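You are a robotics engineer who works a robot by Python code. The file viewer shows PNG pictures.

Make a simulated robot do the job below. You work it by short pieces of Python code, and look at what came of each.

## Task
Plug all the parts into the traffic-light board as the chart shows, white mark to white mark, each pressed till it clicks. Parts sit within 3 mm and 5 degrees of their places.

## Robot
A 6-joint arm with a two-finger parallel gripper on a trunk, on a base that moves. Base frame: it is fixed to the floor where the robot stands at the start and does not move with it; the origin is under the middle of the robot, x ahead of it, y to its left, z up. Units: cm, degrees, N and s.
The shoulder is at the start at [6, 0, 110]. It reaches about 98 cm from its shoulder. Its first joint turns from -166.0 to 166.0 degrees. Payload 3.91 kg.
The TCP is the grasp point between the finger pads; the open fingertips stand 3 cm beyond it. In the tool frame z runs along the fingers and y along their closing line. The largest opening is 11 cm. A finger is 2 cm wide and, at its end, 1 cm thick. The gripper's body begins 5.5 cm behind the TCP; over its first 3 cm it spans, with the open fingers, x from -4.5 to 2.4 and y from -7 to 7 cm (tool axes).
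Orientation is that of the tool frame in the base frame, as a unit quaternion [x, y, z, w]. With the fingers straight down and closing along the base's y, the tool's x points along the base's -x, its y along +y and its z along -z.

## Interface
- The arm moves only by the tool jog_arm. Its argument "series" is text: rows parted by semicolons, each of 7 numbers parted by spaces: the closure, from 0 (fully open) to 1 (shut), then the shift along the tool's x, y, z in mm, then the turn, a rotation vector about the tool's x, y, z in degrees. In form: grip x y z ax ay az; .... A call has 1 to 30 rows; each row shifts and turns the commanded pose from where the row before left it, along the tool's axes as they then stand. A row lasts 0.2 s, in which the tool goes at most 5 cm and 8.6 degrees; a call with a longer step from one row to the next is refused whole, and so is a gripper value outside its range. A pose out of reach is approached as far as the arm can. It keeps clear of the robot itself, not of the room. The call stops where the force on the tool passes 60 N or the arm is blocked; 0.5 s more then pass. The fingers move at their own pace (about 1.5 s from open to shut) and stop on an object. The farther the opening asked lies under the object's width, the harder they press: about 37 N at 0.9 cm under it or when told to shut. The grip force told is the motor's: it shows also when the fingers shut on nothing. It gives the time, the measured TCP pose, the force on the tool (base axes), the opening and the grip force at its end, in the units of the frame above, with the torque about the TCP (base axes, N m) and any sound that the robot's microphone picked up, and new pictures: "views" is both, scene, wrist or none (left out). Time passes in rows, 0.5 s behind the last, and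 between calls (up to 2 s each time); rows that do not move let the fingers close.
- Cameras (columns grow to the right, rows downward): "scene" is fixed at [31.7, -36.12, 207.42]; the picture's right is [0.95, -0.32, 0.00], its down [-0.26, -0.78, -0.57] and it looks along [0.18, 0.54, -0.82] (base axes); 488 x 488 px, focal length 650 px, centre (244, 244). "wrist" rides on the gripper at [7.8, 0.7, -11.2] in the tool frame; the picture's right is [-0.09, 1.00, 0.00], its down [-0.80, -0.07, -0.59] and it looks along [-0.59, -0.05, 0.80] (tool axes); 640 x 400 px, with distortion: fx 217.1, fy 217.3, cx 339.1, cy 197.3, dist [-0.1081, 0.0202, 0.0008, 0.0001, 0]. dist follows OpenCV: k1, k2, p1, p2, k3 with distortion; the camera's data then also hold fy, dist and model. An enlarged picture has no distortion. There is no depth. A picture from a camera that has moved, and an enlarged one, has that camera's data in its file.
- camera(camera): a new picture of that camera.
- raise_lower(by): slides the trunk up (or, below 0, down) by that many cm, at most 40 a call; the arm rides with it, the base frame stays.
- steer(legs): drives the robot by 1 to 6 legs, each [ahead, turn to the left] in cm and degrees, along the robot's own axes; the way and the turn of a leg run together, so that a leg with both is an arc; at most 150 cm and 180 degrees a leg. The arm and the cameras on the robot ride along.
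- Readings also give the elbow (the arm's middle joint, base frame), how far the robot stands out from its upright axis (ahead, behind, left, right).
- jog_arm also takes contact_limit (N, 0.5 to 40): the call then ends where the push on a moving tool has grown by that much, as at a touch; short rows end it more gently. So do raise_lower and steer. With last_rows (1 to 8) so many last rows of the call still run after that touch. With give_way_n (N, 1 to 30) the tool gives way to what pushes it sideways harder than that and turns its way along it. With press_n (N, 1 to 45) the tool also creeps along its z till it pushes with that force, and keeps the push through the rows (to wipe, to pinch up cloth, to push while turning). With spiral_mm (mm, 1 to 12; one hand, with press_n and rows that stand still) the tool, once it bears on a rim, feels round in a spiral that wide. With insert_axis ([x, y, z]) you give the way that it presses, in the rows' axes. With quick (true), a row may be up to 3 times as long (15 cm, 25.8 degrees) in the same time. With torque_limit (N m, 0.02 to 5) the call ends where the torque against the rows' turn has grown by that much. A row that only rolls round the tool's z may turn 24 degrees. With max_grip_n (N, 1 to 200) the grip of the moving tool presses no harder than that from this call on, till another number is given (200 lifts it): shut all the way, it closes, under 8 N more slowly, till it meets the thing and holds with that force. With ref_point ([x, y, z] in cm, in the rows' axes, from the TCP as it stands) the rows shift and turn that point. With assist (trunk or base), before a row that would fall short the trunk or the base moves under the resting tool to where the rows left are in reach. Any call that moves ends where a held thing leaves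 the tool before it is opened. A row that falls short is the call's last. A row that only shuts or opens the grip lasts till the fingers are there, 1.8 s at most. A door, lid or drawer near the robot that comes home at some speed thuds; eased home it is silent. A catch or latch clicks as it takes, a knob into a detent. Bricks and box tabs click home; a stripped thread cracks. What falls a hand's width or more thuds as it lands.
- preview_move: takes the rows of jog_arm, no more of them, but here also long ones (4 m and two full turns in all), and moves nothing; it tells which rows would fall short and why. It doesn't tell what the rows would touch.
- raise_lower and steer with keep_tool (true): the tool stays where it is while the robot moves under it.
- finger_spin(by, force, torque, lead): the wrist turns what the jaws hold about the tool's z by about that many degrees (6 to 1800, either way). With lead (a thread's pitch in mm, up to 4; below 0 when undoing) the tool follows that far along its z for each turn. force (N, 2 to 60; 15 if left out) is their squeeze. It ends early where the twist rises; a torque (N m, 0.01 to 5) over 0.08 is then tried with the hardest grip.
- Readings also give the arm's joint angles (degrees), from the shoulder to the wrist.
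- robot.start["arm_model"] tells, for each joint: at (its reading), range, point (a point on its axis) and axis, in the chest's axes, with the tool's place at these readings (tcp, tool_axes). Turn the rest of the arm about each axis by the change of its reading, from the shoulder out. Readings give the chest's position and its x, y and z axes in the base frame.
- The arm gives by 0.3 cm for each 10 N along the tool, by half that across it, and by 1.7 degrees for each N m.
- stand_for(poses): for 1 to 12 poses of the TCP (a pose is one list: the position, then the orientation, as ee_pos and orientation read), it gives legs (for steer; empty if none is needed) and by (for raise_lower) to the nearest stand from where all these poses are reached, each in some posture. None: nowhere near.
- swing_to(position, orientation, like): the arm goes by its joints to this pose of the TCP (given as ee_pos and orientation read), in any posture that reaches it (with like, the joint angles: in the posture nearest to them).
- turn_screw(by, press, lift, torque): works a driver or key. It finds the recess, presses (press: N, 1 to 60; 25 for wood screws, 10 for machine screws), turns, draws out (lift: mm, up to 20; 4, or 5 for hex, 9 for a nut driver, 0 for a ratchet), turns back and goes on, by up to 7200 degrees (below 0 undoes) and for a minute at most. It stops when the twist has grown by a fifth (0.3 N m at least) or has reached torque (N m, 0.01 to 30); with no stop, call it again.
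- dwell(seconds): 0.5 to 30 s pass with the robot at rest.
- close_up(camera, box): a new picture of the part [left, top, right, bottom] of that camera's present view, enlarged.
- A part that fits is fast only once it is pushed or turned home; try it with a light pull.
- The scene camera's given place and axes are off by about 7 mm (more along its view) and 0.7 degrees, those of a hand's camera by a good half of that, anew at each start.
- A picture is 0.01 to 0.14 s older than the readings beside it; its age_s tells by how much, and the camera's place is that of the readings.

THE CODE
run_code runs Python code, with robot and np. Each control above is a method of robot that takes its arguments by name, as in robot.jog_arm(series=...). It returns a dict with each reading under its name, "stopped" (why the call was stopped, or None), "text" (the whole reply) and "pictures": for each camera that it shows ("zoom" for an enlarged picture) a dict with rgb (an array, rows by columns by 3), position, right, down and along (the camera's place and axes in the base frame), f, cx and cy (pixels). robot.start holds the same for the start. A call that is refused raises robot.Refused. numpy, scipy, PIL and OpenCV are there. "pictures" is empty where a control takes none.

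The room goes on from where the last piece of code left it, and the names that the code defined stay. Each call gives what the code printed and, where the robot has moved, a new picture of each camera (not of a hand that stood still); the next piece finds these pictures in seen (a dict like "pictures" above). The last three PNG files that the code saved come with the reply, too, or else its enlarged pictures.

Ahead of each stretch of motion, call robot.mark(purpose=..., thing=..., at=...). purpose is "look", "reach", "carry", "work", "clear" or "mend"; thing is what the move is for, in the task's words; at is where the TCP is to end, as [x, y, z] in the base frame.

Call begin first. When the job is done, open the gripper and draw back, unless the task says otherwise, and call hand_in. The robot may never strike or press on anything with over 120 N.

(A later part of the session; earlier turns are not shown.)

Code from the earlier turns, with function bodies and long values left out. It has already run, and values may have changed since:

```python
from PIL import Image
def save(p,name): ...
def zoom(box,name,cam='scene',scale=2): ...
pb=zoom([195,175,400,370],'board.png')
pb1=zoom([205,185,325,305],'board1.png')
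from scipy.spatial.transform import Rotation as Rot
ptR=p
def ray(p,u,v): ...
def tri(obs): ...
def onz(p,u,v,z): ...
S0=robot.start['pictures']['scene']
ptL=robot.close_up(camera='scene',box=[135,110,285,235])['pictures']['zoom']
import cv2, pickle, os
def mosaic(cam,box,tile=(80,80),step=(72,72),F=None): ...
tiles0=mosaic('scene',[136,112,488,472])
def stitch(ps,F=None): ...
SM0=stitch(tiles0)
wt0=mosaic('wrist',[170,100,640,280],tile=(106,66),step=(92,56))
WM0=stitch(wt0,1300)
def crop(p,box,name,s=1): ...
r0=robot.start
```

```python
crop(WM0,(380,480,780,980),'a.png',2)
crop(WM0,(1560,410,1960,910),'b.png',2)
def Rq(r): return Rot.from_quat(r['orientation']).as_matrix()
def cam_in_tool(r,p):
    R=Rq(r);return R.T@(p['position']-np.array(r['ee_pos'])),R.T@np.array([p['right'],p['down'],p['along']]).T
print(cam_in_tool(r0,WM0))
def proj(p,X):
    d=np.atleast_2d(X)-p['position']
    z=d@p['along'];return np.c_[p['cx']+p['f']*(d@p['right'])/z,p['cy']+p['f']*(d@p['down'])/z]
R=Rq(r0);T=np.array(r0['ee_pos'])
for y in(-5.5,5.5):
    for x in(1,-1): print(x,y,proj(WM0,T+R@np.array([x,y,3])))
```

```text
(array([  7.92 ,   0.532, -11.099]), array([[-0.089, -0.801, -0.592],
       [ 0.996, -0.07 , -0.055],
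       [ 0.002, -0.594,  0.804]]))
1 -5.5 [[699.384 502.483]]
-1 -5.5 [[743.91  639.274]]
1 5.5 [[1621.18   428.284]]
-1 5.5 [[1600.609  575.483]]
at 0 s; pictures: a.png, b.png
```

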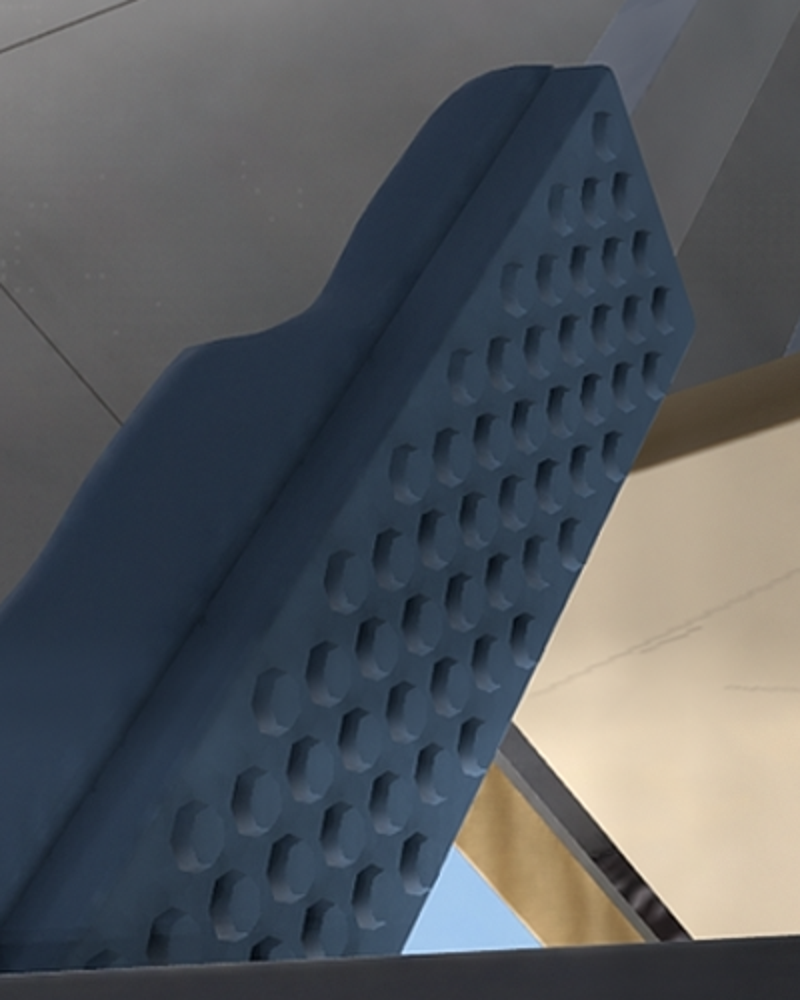

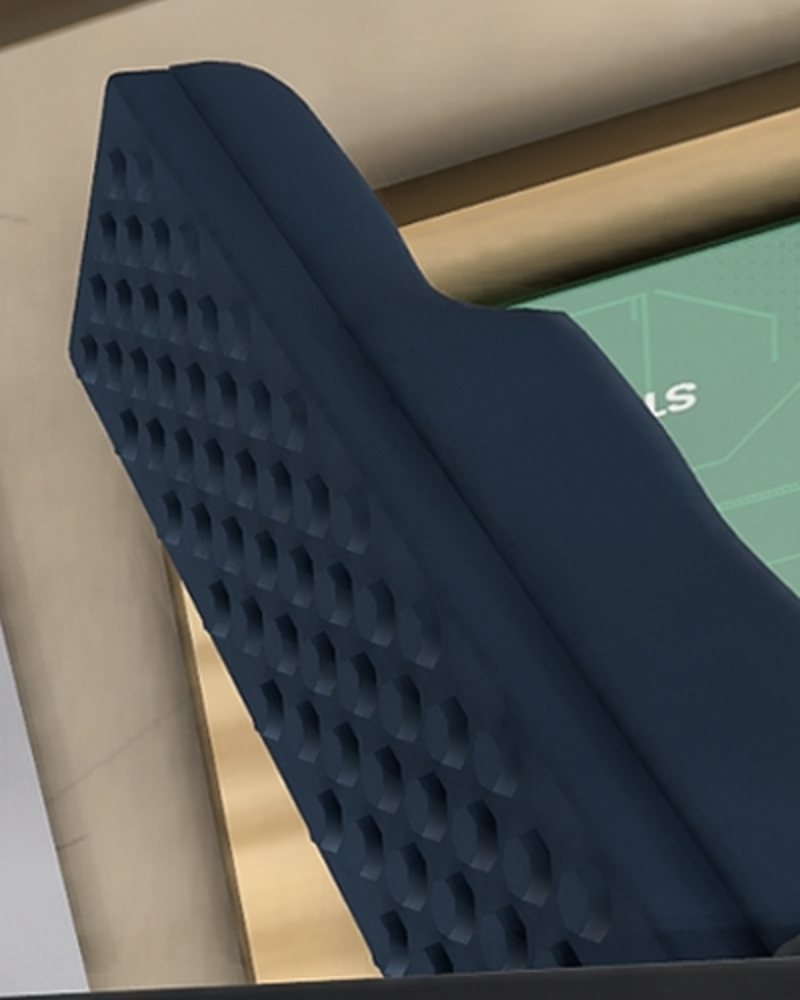

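```python
th=np.radians(17.2)
def uv2xy(u,v): return np.array([u*np.cos(th)-v*np.sin(th),u*np.sin(th)+v*np.cos(th)])
g=uv2xy(26,16); a=np.degrees(np.arctan2(g[1],g[0])); d=np.linalg.norm(g); print(g,a,d)
robot.mark(purpose='reach',thing='traffic-light board',at=list(uv2xy(26+46.85,16))+[105.9])
r1=robot.steer(legs=[[0,round(a,1)],[round(d,1),0],[0,round(17.2-a,1)]])
print(r1['text'])
```

```text
[20.106 22.973] 48.80750224624891 30.52867504494749
clock: 6.9
ee_pos: [64.77, 37.79, 105.92]
orientation: [-0.153, 0.988, 0.0, -0.001]
force: [-1.0, -0.5, 0.5]
moment: [0.01, -0.01, 0.02]
gripper_width: 11.01
grasp_force: 0.0
joint angles: [0.0, 10.5, 0.0, 121.9, 0.0, 47.7, 0.0]
elbow: [36.12, 28.83, 148.63]
trunk travel left (down, up): [-52.5, 8.5]
robot x, y, heading: [20.01, 23.36, 17.5]
stands out: [51.6, 26.0, 26.5, 26.3]
chest position: [20.02, 23.68, 109.89]
chest axes: [[0.9535, 0.3015, -0.0006], [-0.3015, 0.9535, -0.0001], [0.0005, 0.0003, 1.0]]
at 7 s; pictures: scene, wrist
```

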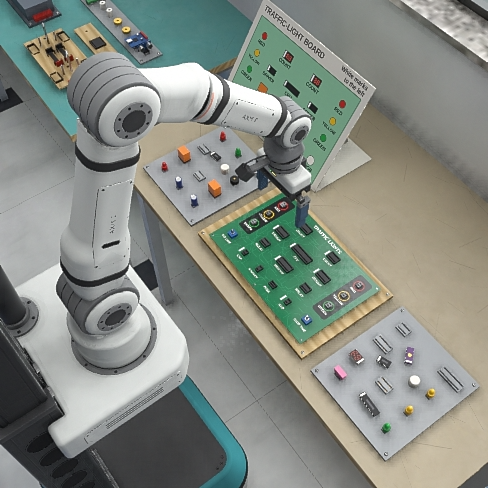

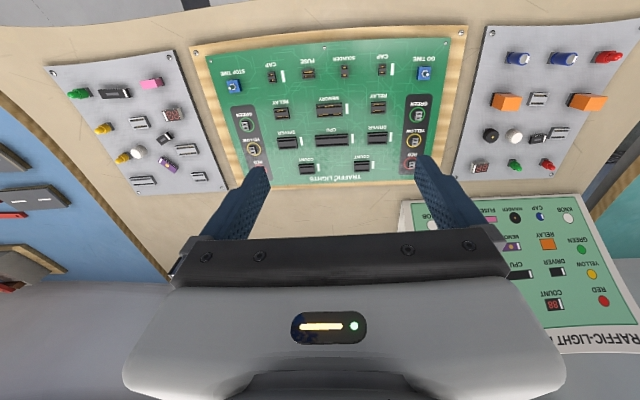

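```python
wt1=mosaic('wrist',[36,10,640,215],tile=(106,66),step=(92,56))
WM1=stitch(wt1,1200);print(WM1['rgb'].shape,WM1['cx'],WM1['cy'])
print(cam_in_tool(r1,WM1))
tiles1=mosaic('scene',[136,112,488,472]);SM1=stitch(tiles1)
crop(WM1,(0,0,WM1['rgb'].shape[1],WM1['rgb'].shape[0]),'a.png',0.35)
zoom([235,150,317,232],'b.png','scene',2)
```

```text
(1537, 3905, 3) 1960.1436265709156 1213.7601528905877
(array([  8.076,   0.576, -11.144]), array([[-0.088, -0.802, -0.591],
       [ 0.996, -0.07 , -0.052],
       [ 0.   , -0.593,  0.805]]))
at 7 s; pictures: a.png, b.png
```

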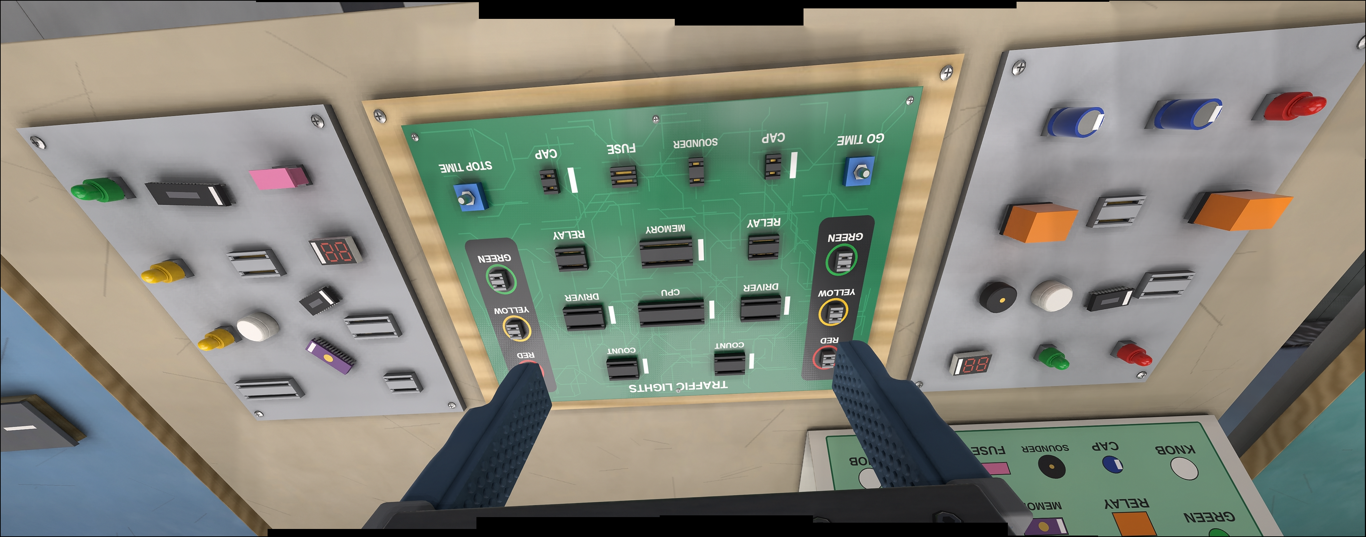

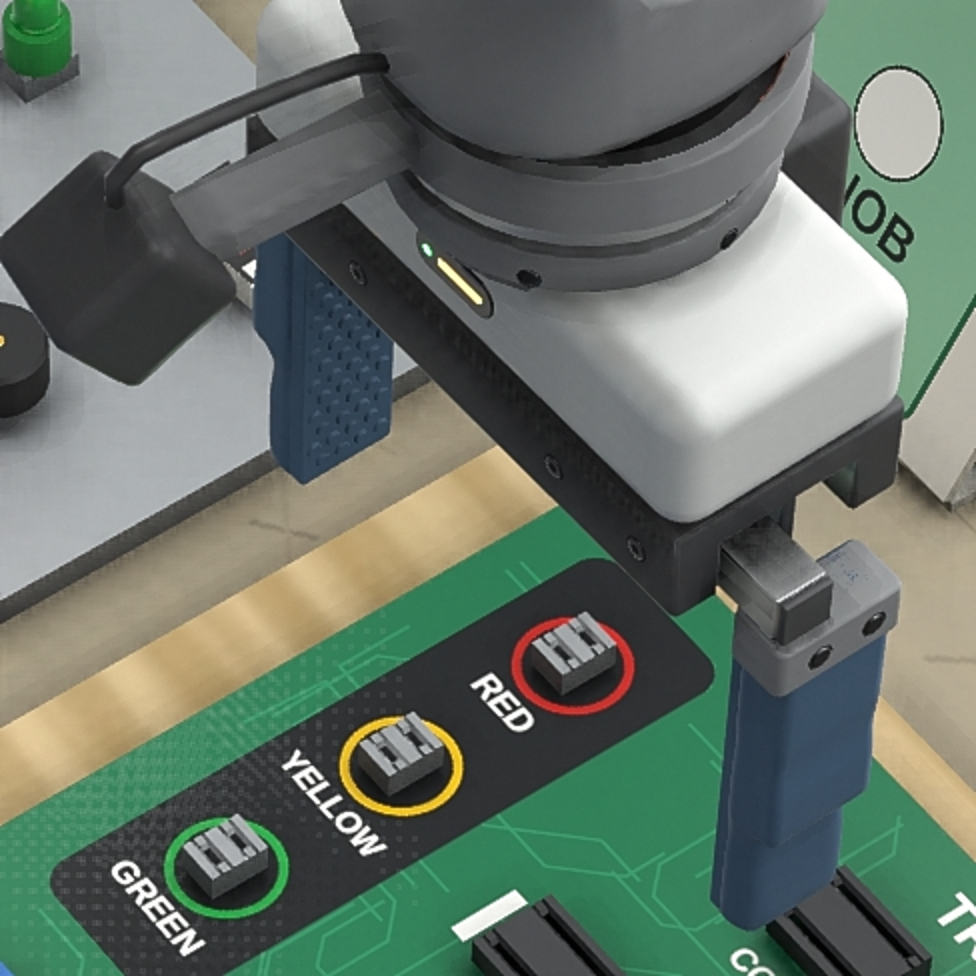

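```python
crop(WM1,(1850,330,2600,900),'a.png',1.7)
crop(WM1,(1220,380,1970,1000),'b.png',1.7)
crop(WM1,(100,400,1300,1200),'c.png',1.1)
rr=robot.camera(camera='wrist');print(rr['text']);print({k:v for k,v in rr['pictures']['wrist'].items() if k!='rgb'}); print(WM1['position'])
```

```text
taken
{'position': array([ 56.92,  35.9 , 117.08]), 'right': array([-0.218,  0.976, -0.   ]), 'down': array([0.787, 0.176, 0.592]), 'along': array([ 0.577,  0.129, -0.806]), 'f': 217.1, 'cx': 339.1, 'cy': 197.3, 'fy': 217.3, 'dist': array([-0.108,  0.02 ,  0.001,  0.   ,  0.   ]), 'model': 'radial', 'age_s': 0.083}
[ 56.92  35.9  117.08]
at 7 s; pictures: a.png, b.png, c.png
```

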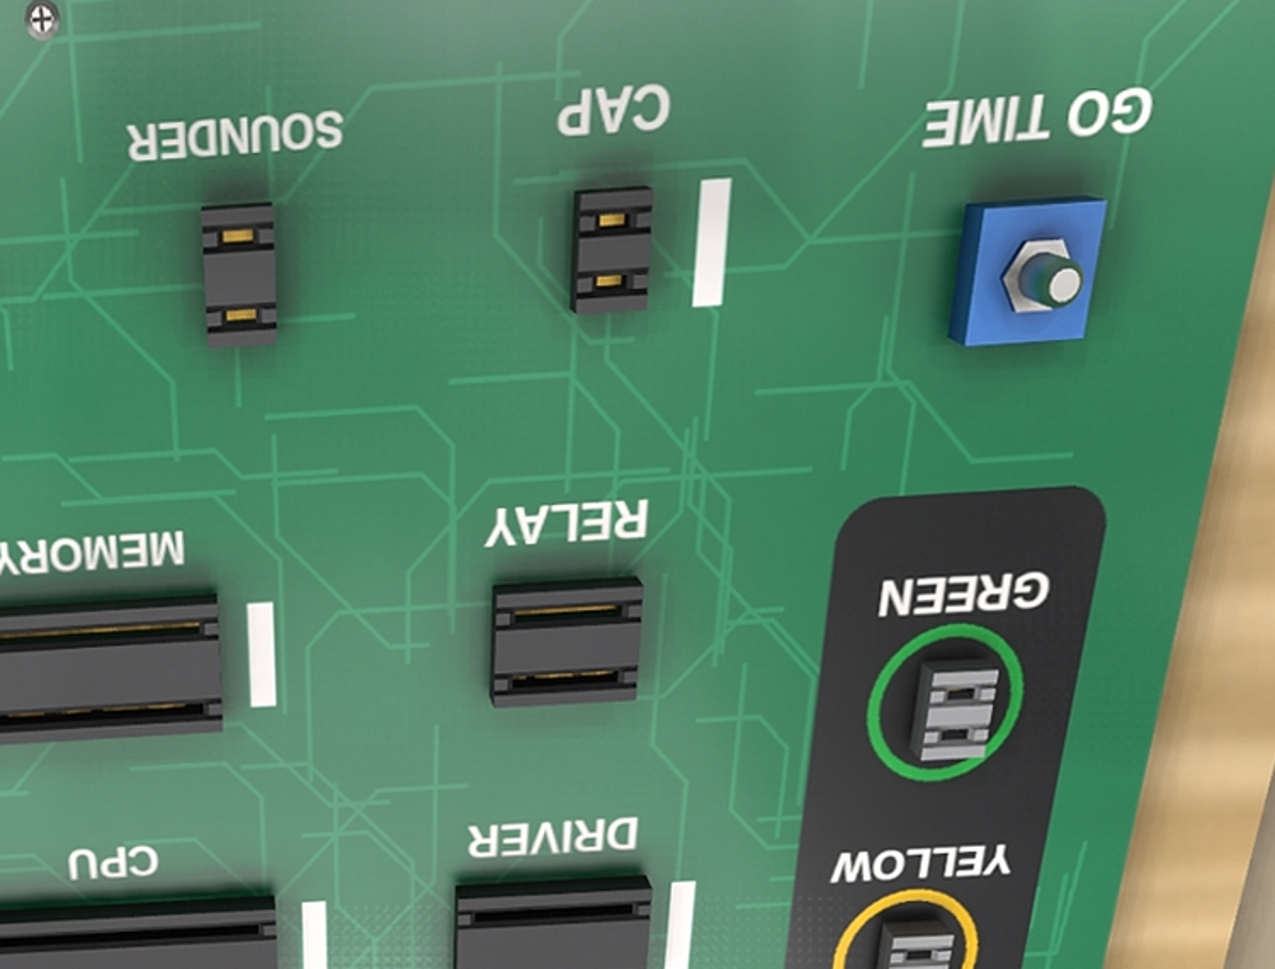

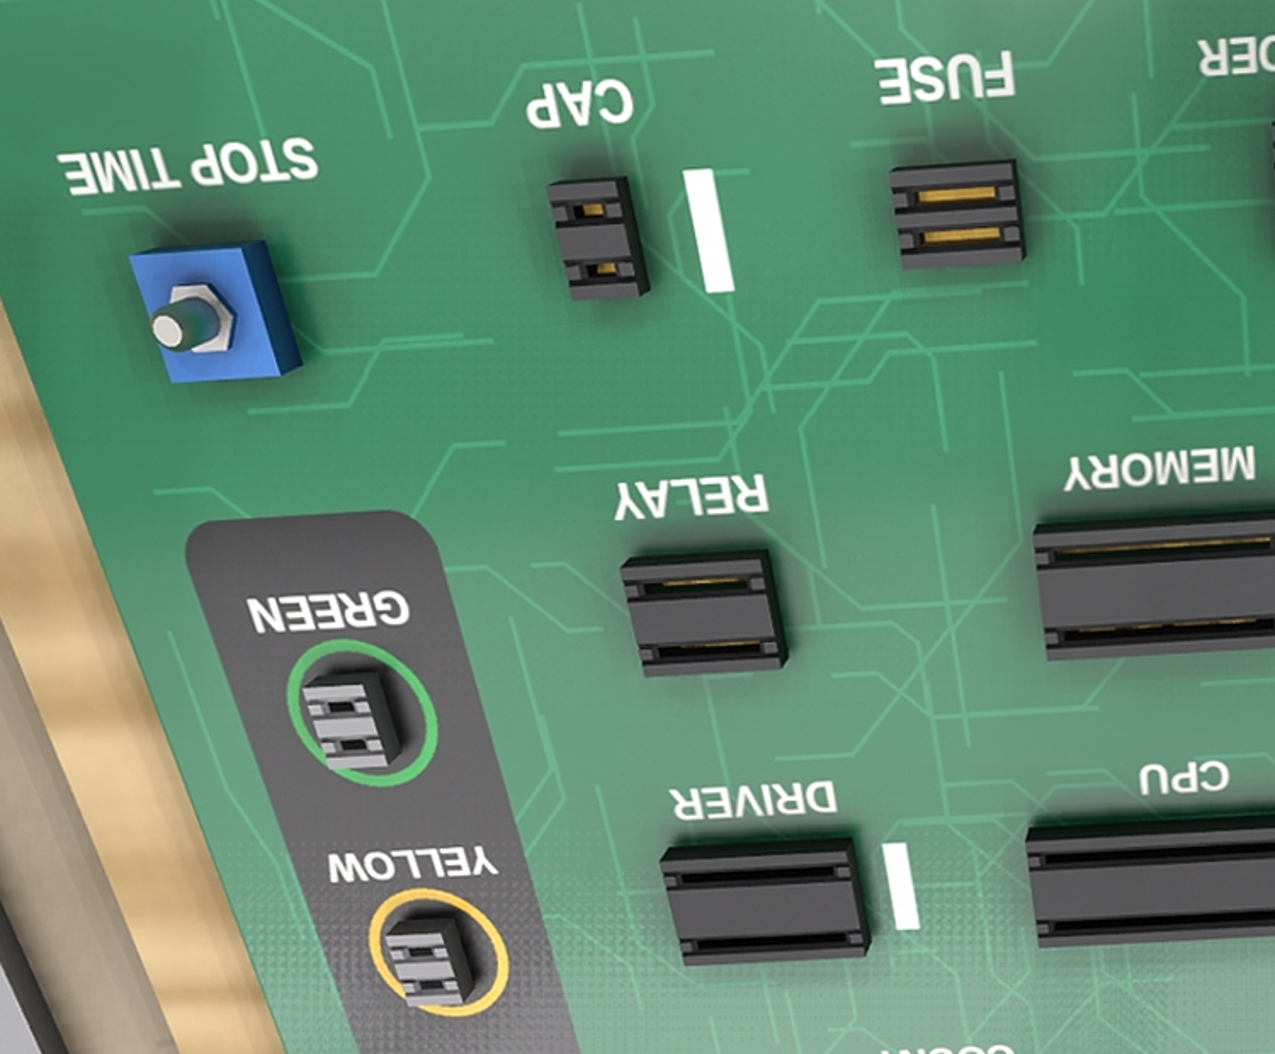

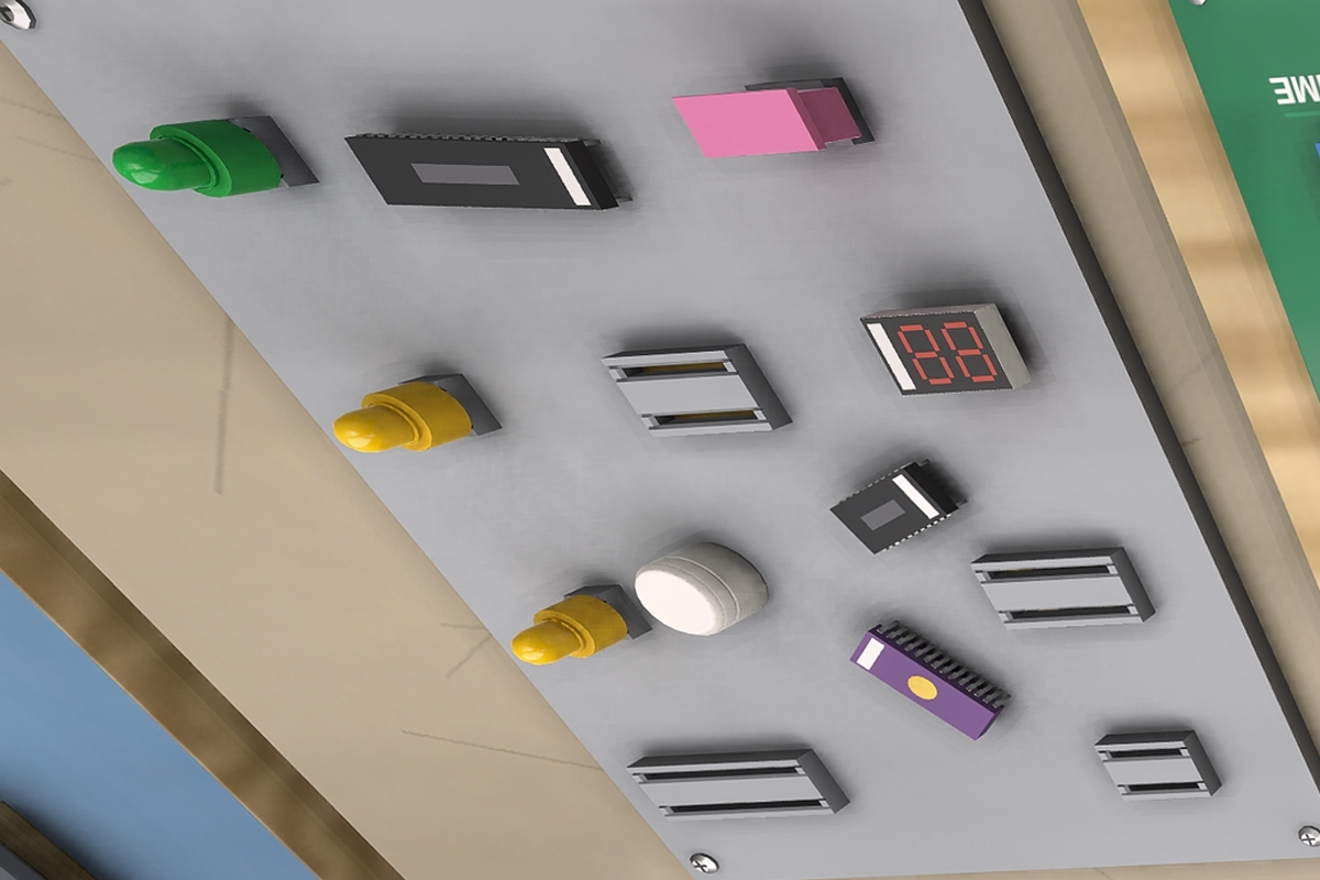

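```python
from PIL import ImageDraw
TH=np.radians(17.2)
def RT(): return np.array([[np.cos(TH),-np.sin(TH),0],[np.sin(TH),np.cos(TH),0],[0,0,1]])
def t2b(X): return np.asarray(X,float)@RT().T
def b2t(X): return np.asarray(X,float)@RT()
def ortho(p,u,v,z,hw=(1,1),res=100,yaw=0):
    # picture up = +u, picture left = +v ; hw=(half u, half v)
    nu,nv=int(round(2*hw[0]*res)),int(round(2*hw[1]*res))
    a=(hw[0]-(np.arange(nu)+.5)/res)[:,None]+np.zeros((1,nv)); b=(hw[1]-(np.arange(nv)+.5)/res)[None,:]+np.zeros((nu,1))
    c,s=np.cos(np.radians(yaw)),np.sin(np.radians(yaw))
    X=np.c_[(u+c*a-s*b).ravel(),(v+s*a+c*b).ravel(),np.full(nu*nv,z)]
    q=proj(p,t2b(X)).astype(np.float32)-0.5
    return cv2.remap(p['rgb'],q[:,0].reshape(nu,nv),q[:,1].reshape(nu,nv),cv2.INTER_CUBIC)
scr=dict(tR1=(63.619,11.313,80.8),tR2=(86.884,18.42,80.8),tR3=(93.086,-1.906,80.8),tR4=(69.785,-9.044,80.8),
 w1=(51.016,52.23,81.4),w2=(74.213,59.452,81.4),w3=(85.424,22.886,81.4),w4=(62.15,15.812,81.4),
 p1=(52.882,50.37,82.1),p2=(73.642,56.839,82.1),p3=(83.451,24.774,82.1),p4=(62.728,18.401,82.1),pm=(57.805,34.385,82.1),
 tL1=(43.493,77.149,80.8),tL2=(66.705,84.397,80.8),tL3=(72.856,64.142,80.8),tL4=(49.636,56.919,80.8))
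obs={}
for n,X in scr.items(): obs[('S',n)]=proj(SM0,np.array(X))[0]
for n,q in dict(tR1=(318,121),tR4=(38,143),tR2=(452,405),tR3=(259,413),w4=(379,116),w1=(946,72),p4=(415,137),p1=(909,100),pm=(655,119),tL4=(1018,67),tL3=(919,383),tL2=(1141,375)).items(): obs[('W1',n)]=np.array(q)/.35
for n,q in dict(tR1=(602,246),tR4=(371,315),w1=(1277,49),p1=(1235,86),pm=(939,172),w2=(1136,320),p2=(1119,322),tL3=(1199,302)).items(): obs[('W0',n)]=np.array(q)/.4
PIC={'S':SM0,'W0':WM0,'W1':WM1}
def sheet(items,name,h=24,s=4,cols=7):
    W=2*h*s;rows=(len(items)+cols-1)//cols
    im=Image.new('RGB',(W*cols,W*rows));d=ImageDraw.Draw(im)
    for i,(lab,p,q) in enumerate(items):
        M=np.array([[s,0,W/2-0.5-s*(q[0]-.5)],[0,s,W/2-0.5-s*(q[1]-.5)]])
        t=cv2.warpAffine(p['rgb'],M,(W,W),flags=cv2.INTER_CUBIC)
        x,y=(i%cols)*W,(i//cols)*W;im.paste(Image.fromarray(t),(x,y));d.text((x+2,y+2),lab,fill=(255,0,0))
        for a in(-1,1):
            d.line([x+W/2+a*4,y+W/2,x+W/2+a*60,y+W/2],fill=(255,0,0));d.line([x+W/2,y+W/2+a*4,x+W/2,y+W/2+a*60],fill=(255,0,0))
    im.save(name)
sheet([(str(k),PIC[k[0]],q) for k,q in obs.items()],'a.png')
```

```text
at 7 s; pictures: a.png
```

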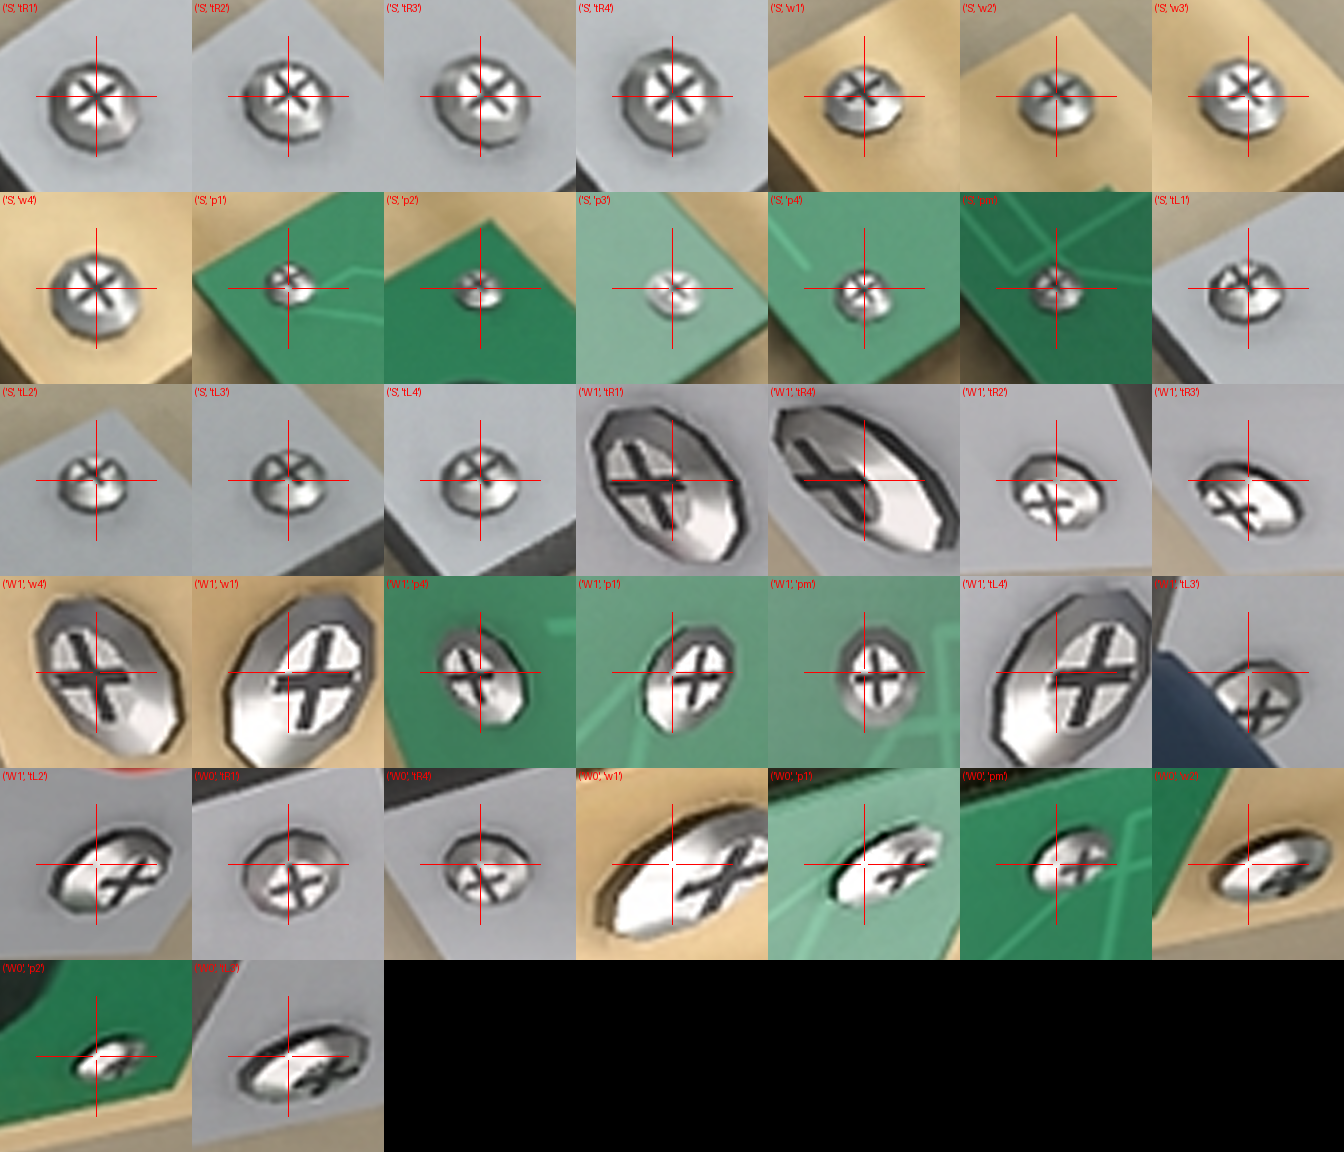

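```python
dd=[(1,3),(2,-3),(8,-2),(2,-2),(0,-5),(0,-4),(-4,-7),(1,1),(0,-8),(-1,-4),(3,1),(0,3),(0,-4),(-3,-8),(-3,-7),(1,-8),(0,-9),(-24,6),(-31,1),(-7,24),(-13,31),(-4,7),(29,9),(-8,4),(25,5),(13,5),(36,6),(12,39),(31,20),(6,21),(5,20),(54,16),(38,6),(23,2),(39,14),(26,5),(35,22)]
OBS={k:q+np.array(d_)/4 for (k,q),d_ in zip(obs.items(),dd)}
from scipy.optimize import least_squares
def axes(p):
    A=np.array([p['right'],p['down'],p['along']]).T
    U,_,V=np.linalg.svd(A);return U@V
def withpose(p,C,A):
    q=dict(p);q.update(position=np.array(C),right=A[:,0],down=A[:,1],along=A[:,2]);return q
def rv(x): return Rot.from_rotvec(np.radians(x)).as_matrix()
# free-pose fit first: the scene camera is the gauge, each wrist view is free
grp={n:('t' if n[0]=='t' else n[0]) for n in scr}
names=list(scr)
def unpack(x):
    cams={}
    for i,k in enumerate(['S','W0','W1']):
        d=x[6*i:6*i+6];cams[k]=withpose(PIC[k],PIC[k]['position']+d[:3],rv(d[3:])@axes(PIC[k]))
    zs=dict(zip('twp',x[18:21]));P={n:np.r_[x[21+2*i:23+2*i],zs[grp[n]]] for i,n in enumerate(names)}
    return cams,P
def res(x):
    cams,P=unpack(x);r=[]
    for (k,n),q in OBS.items(): r+=list((proj(cams[k],P[n])[0]-q)/0.5)
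    r+=list(x[:3]/.5)+list(x[3:6]/.5)+list(x[6:9]/.3)+list(x[9:12]/.3)+list(x[12:15]/.3)+list(x[15:18]/.3)
    return np.array(r)
x0=np.r_[np.zeros(18),80.8,81.4,82.1,np.array([scr[n][:2] for n in names]).ravel()]
s=least_squares(res,x0);cams,P=unpack(s.x);print(s.x[:21].reshape(7,3),s.cost)
for (k,n),q in OBS.items(): print(k,n,proj(cams[k],P[n])[0]-q,end='; ')
print()
for n in names: print(n,b2t(P[n]))
```

```text
[[ 0.211 -0.356 -0.043]
 [ 0.025  0.532 -0.815]
 [-0.075  0.209  0.016]
 [-0.643 -0.245  0.167]
 [-0.    -0.081 -0.   ]
 [-0.579 -0.448  0.087]
 [81.195 81.591 82.245]] 12.949140116126362
S tR1 [-0.155  0.067]; S tR2 [-0.022 -0.052]; S tR3 [-0.047  0.085]; S tR4 [ 0.135 -0.266]; S w1 [-0.445 -0.24 ]; S w2 [0.291 0.238]; S w3 [-0. -0.]; S w4 [ 0.182 -0.072]; S p1 [ 0.118 -0.025]; S p2 [-0.542 -0.017]; S p3 [-0. -0.]; S p4 [0.048 0.245]; S pm [0.056 0.159]; S tL1 [0. 0.]; S tL2 [ 0.244 -0.134]; S tL3 [ 0.257 -0.032]; S tL4 [-0.105  0.061]; W1 tR1 [ 0.005 -0.118]; W1 tR4 [-0.043  0.046]; W1 tR2 [-0.054  0.012]; W1 tR3 [0.039 0.077]; W1 w4 [ 0.034 -0.116]; W1 w1 [-0.084  0.023]; W1 p4 [ 0.151 -0.003]; W1 p1 [ 0.099 -0.063]; W1 pm [-0.154  0.11 ]; W1 tL4 [-0.006  0.05 ]; W1 tL3 [-0.028  0.221]; W1 tL2 [ 0.035 -0.204]; W0 tR1 [0.062 0.421]; W0 tR4 [-0.189 -0.324]; W0 w1 [-0.113  0.045]; W0 p1 [-0.064  0.015]; W0 pm [ 0.244 -0.093]; W0 w2 [ 0.224 -0.035]; W0 p2 [-0.146  0.445]; W0 tL3 [ 0.008 -0.524]; 
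tR1 [63.357 -8.858 81.195]
tR2 [87.48  -9.313 81.195]
tR3 [ 87.087 -30.455  81.195]
tR4 [ 62.954 -29.982  81.195]
w1 [64.188 34.01  81.591]
w2 [88.299 33.529 81.591]
w3 [87.58  -4.52  81.591]
w4 [63.456 -4.074 81.591]
p1 [65.431 31.691 82.245]
p2 [86.959 31.293 82.245]
p3 [86.326 -2.209 82.245]
p4 [64.79  -1.805 82.245]
pm [65.116 14.941 82.245]
tL1 [64.696 59.901 81.195]
tL2 [88.813 59.435 81.195]
tL3 [88.401 38.315 81.195]
tL4 [64.284 38.783 81.195]
at 7 s; pictures: none, as the robot has not moved
```

```python
def z2m(q,box,M,scale=2):  # zoom px -> mosaic px
    sc=(box[2]-box[0])/488/scale
    X=np.array([box[0]+q[0]*sc,box[1]+q[1]*sc]);return (X-244)/649.9*M['f']+[M['cx'],M['cy']]
bx=[235,150,317,232]
gob={}
for n,q in dict(cPP=(304,484),cMP=(391,437),cPM=(712,893),sP1=(357,272),sM1=(553,465),sM2=(635,548)).items(): gob[('S1',n)]=z2m(q,bx,SM1)
for n,q in dict(cPM=(685,513.5),cMM=(728,644),cPP=(1614.5,447.5),cMP=(1595,587.5),sM2=(302.5,1075),sM1=(655,1060),sP1=(1557.5,1017.5),sP2=(1952.5,1000)).items(): gob[('W0',n)]=np.array(q)
PIC['S1']=SM1
sheet([(str(k),PIC[k[0]],q) for k,q in gob.items() if k[0]=='S1' or k[1][0]=='c'],'a.png',h=20,s=6,cols=5)
sheet([(str(k),PIC[k[0]],q) for k,q in gob.items() if k[0]=='W0' and k[1][0]=='s'],'b.png',h=60,s=3,cols=4)
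q=z2m((400,700),[255,385,305,445],SM0);print(q)
crop(SM0,(640,1600,1000,2060),'c.png',2.5)
```

```text
[ 850.9   1884.053]
at 7 s; pictures: a.png, b.png, c.png
```

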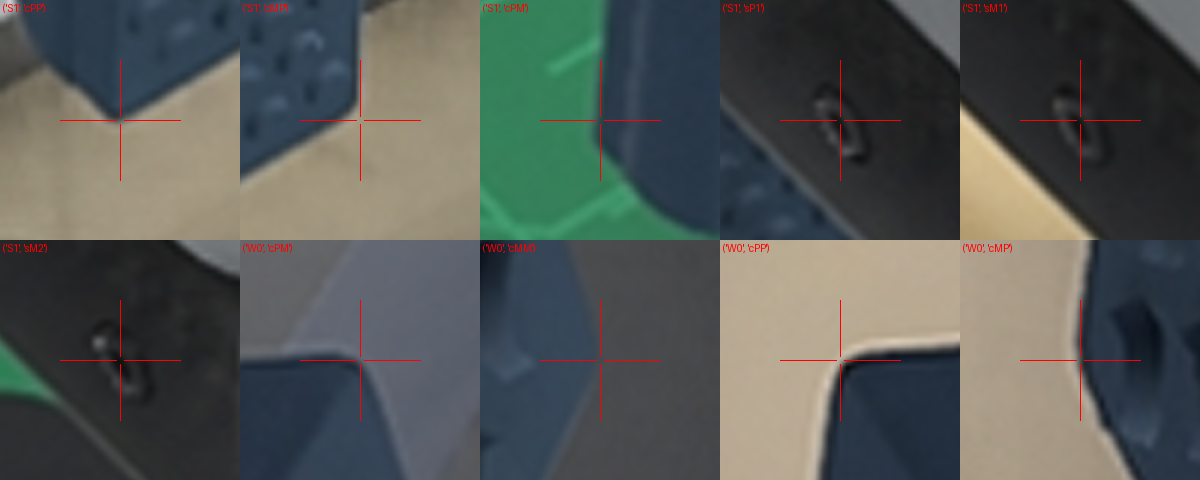

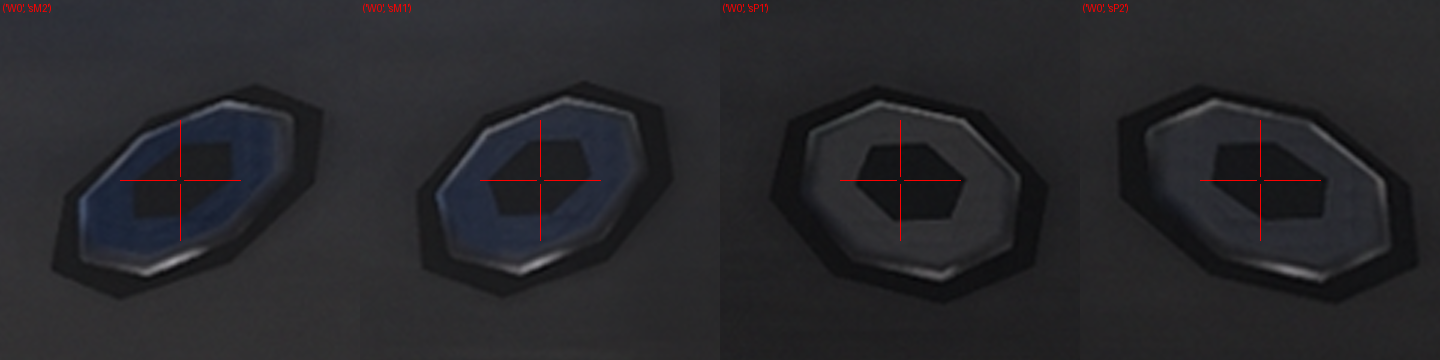

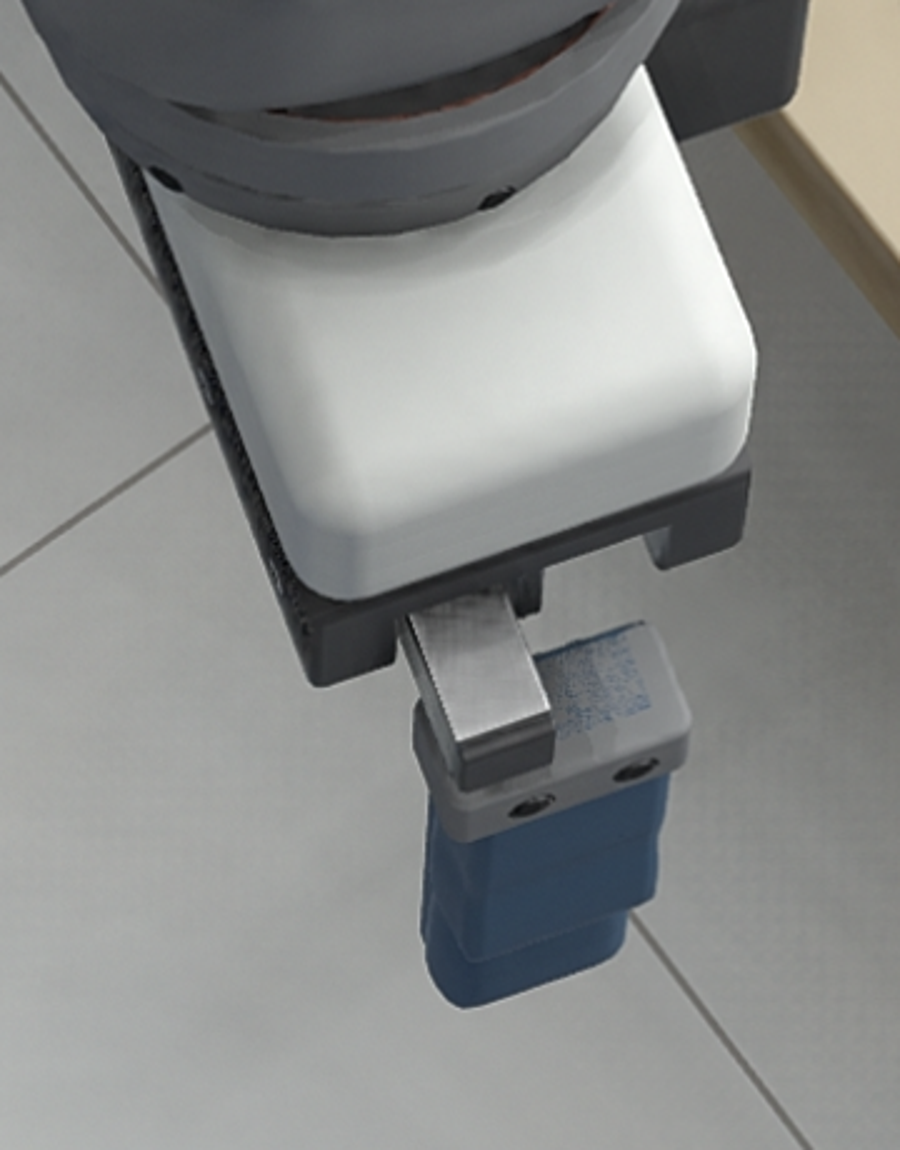

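```python
adj={('S1','cPP'):(0,.5),('S1','cMP'):(0,-1),('S1','cPM'):(-7/6,20/6),('S1','sP1'):(1/6,5/6),('S1','sM1'):(-1/6,4/6),('S1','sM2'):(1/6,4/6),
('W0','cPM'):(1/6,-8/6),('W0','cMM'):(.5,-1/3),('W0','cPP'):(.5,-1.5),('W0','cMP'):(-1/3,8/6),('W0','sM2'):(1/3,1/3),('W0','sM1'):(0,-2/3),('W0','sP1'):(10/3,1/3),('W0','sP2'):(3,0)}
GOB={k:gob[k]+adj[k] for k in gob}
GOB[('S0','kP')]=np.array([640+531/2.5,1600+804/2.5]);GOB[('S0','kM')]=np.array([640+636/2.5,1600+769/2.5])
GOB[('S1','kP')]=z2m((820,657),bx,SM1);GOB[('S1','kM')]=z2m((875,622),bx,SM1)
PIC['S0']=SM0
READ={'0':r0,'1':r1}
HC0=np.array([7.9,.6,-11.15]);HA0=cam_in_tool(r0,WM0)[1];HA0=Rot.from_matrix(HA0).as_matrix()
def unpack2(x):
    SC=SM0['position']+x[:3];SA=rv(x[3:6])@axes(SM0)
    HC=HC0+x[6:9];HA=rv(x[9:12])@HA0
    poses={k:(np.array(READ[k]['ee_pos'])+x[12+6*i:15+6*i],rv(x[15+6*i:18+6*i])@Rq(READ[k])) for i,k in enumerate('01')}
    g=x[24:34]
    G=dict(cPP=(g[0],g[1],g[9]),cMP=(-g[0],g[1],g[9]),cPM=(g[0],-g[1],g[9]),cMM=(-g[0],-g[1],g[9]),sP1=(g[2],g[3],g[5]),sM1=(g[2],-g[3],g[5]),sP2=(g[2],g[4],g[5]),sM2=(g[2],-g[4],g[5]),kP=(g[6],g[7],g[8]),kM=(-g[6],g[7],g[8]))
    zs=dict(zip('twp',x[34:37]));P={n:np.r_[x[37+2*i:39+2*i],zs[grp[n]]] for i,n in enumerate(names)}
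    cams={'S':withpose(SM0,SC,SA),'S0':withpose(SM0,SC,SA),'S1':withpose(SM1,SC,SA)}
    for k in '01':
        T,R=poses[k];cams['W'+k]=withpose(PIC['W'+k],T+R@HC,R@HA)
    return cams,P,G,poses,(SC,SA,HC,HA)
def res2(x,show=False):
    cams,P,G,poses,_=unpack2(x);r=[]
    for (k,n),q in OBS.items(): r+=list((proj(cams[k],P[n])[0]-q)/0.3)
    for (k,n),q in GOB.items():
        T,R=poses[k[1]];e=proj(cams[k],T+R@np.array(G[n]))[0]-q
        if show: print(k,n,e)
        r+=list(e/(1.0 if n[0]=='c' else .6))
    r+=list(x[:3]/.6)+list(x[3:6]/.6)+list(x[6:9]/.4)+list(x[9:12]/.4)
    for i in range(2): r+=list(x[12+6*i:15+6*i]/.07)+list(x[15+6*i:18+6*i]/.1)
    r+=[(x[25]-5.5)/.03,(x[33]-3)/.05]
    return np.array(r)
x0=np.r_[np.zeros(24),1,5.5,2.3,2,4,-6,.7,-7.5,-4.5,3,81,81.4,82.1,np.array([scr[n][:2] for n in names]).ravel()]
s=least_squares(res2,x0);res2(s.x,True);print(s.cost);print(s.x[:24].reshape(8,3));print(s.x[24:37])
cov=np.linalg.inv(s.jac.T@s.jac);print(np.sqrt(np.diag(cov))[:37])
cams,P,G,poses,(SC,SA,HC,HA)=unpack2(s.x);print(HC)
for a_,b_ in[('tR4','tR1'),('w4','w1'),('p4','p1'),('tL4','tL1'),('tR3','tR2')]:
    d=P[b_]-P[a_];print(np.linalg.norm(d),np.degrees(np.arctan2(d[1],d[0]))-90)
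```

```text
S1 cPP [-0.745  0.421]
S1 cMP [ 0.037 -0.885]
S1 cPM [ 0.076 -0.149]
S1 sP1 [0.369 0.479]
S1 sM1 [0.067 0.472]
S1 sM2 [-0.146 -0.374]
W0 cPM [0.076 0.091]
W0 cMM [0.364 0.516]
W0 cPP [-0.241  0.328]
W0 cMP [-0.484 -0.595]
W0 sM2 [ 0.285 -0.088]
W0 sM1 [-0.279 -0.09 ]
W0 sP1 [-0.215  0.18 ]
W0 sP2 [0.305 0.027]
S0 kP [-0.257  0.476]
S0 kM [-0.062 -0.264]
S1 kP [ 0.143 -0.407]
S1 kM [-0.142  0.242]
23.79751555328466
[[ 0.128 -0.412  0.024]
 [ 0.047  0.501 -0.694]
 [ 0.196  0.172  0.141]
 [ 0.533 -0.233 -0.296]
 [ 0.032  0.045 -0.014]
 [-0.103 -0.01  -0.001]
 [-0.034 -0.04   0.013]
 [-0.054  0.022 -0.006]]
[ 0.974  5.563  2.37   2.506  4.567 -6.39   0.56  -7.092 -4.83   2.998 80.983 81.375 82.031]
[0.112 0.135 0.221 0.027 0.032 0.068 0.027 0.007 0.063 0.025 0.07  0.036 0.057 0.063 0.05  0.03  0.066 0.063 0.058 0.064 0.05  0.036 0.067 0.063 0.007 0.015
 0.02  0.008 0.015 0.059 0.009 0.028 0.063 0.049 0.095 0.094 0.093]
[  8.096   0.772 -11.009]
21.182143062422675 16.226810563628803
38.196689878056695 16.217274646781433
33.595016084422774 16.22239715512724
21.178163204400228 16.19939842668836
21.202161994245284 16.24862230279156
at 7 s; pictures: none, as the robot has not moved
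```

```python
TH=np.radians(16.22)
for n in names: print(n,b2t(P[n]))
cS,cW0,cW1,cS1=cams['S'],cams['W0'],cams['W1'],cams['S1']
fixS=lambda p:withpose(p,SC,SA)
def gridded(p,u,v,z,hw,res,step=1):
    im=Image.fromarray(ortho(p,u,v,z,hw,res));d=ImageDraw.Draw(im,'RGBA')
    for a in np.arange(np.ceil((u-hw[0])/step)*step,u+hw[0],step):
        y=(u+hw[0]-a)*res;d.line([0,y,im.width,y],fill=(255,255,0,70));d.text((1,y-10),'%g'%round(a,2),fill=(255,0,0))
    for b in np.arange(np.ceil((v-hw[1])/step)*step,v+hw[1],step):
        x=(v+hw[1]-b)*res;d.line([x,0,x,im.height],fill=(255,255,0,70));d.text((x+1,1),'%g'%round(b,2),fill=(255,0,0))
    return im
print(b2t(tri([(cW1,1850+1064/1.7,330+285/1.7),(fixS(pb1),112,182)])[0]))
gridded(cS,75.7,16,82.5,(12,18),38).save('a.png');gridded(cW1,75.7,16,82.5,(12,18),38).save('b.png')
```

```text
tR1 [63.517 -7.592 80.983]
tR2 [87.711 -7.582 80.983]
tR3 [ 87.721 -28.784  80.983]
tR4 [ 63.52  -28.774  80.983]
w1 [63.526 35.402 81.375]
w2 [87.713 35.389 81.375]
w3 [87.721 -2.772 81.375]
w4 [63.524 -2.794 81.375]
p1 [64.817 33.101 82.031]
p2 [86.411 33.121 82.031]
p3 [86.418 -0.48  82.031]
p4 [64.818 -0.494 82.031]
pm [64.823 16.3   82.031]
tL1 [63.538 61.364 80.983]
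tL2 [87.729 61.37  80.983]
tL3 [87.72  40.186 80.983]
tL4 [63.53  40.186 80.983]
[68.613 30.258 84.158]
at 7 s; pictures: a.png, b.png
```

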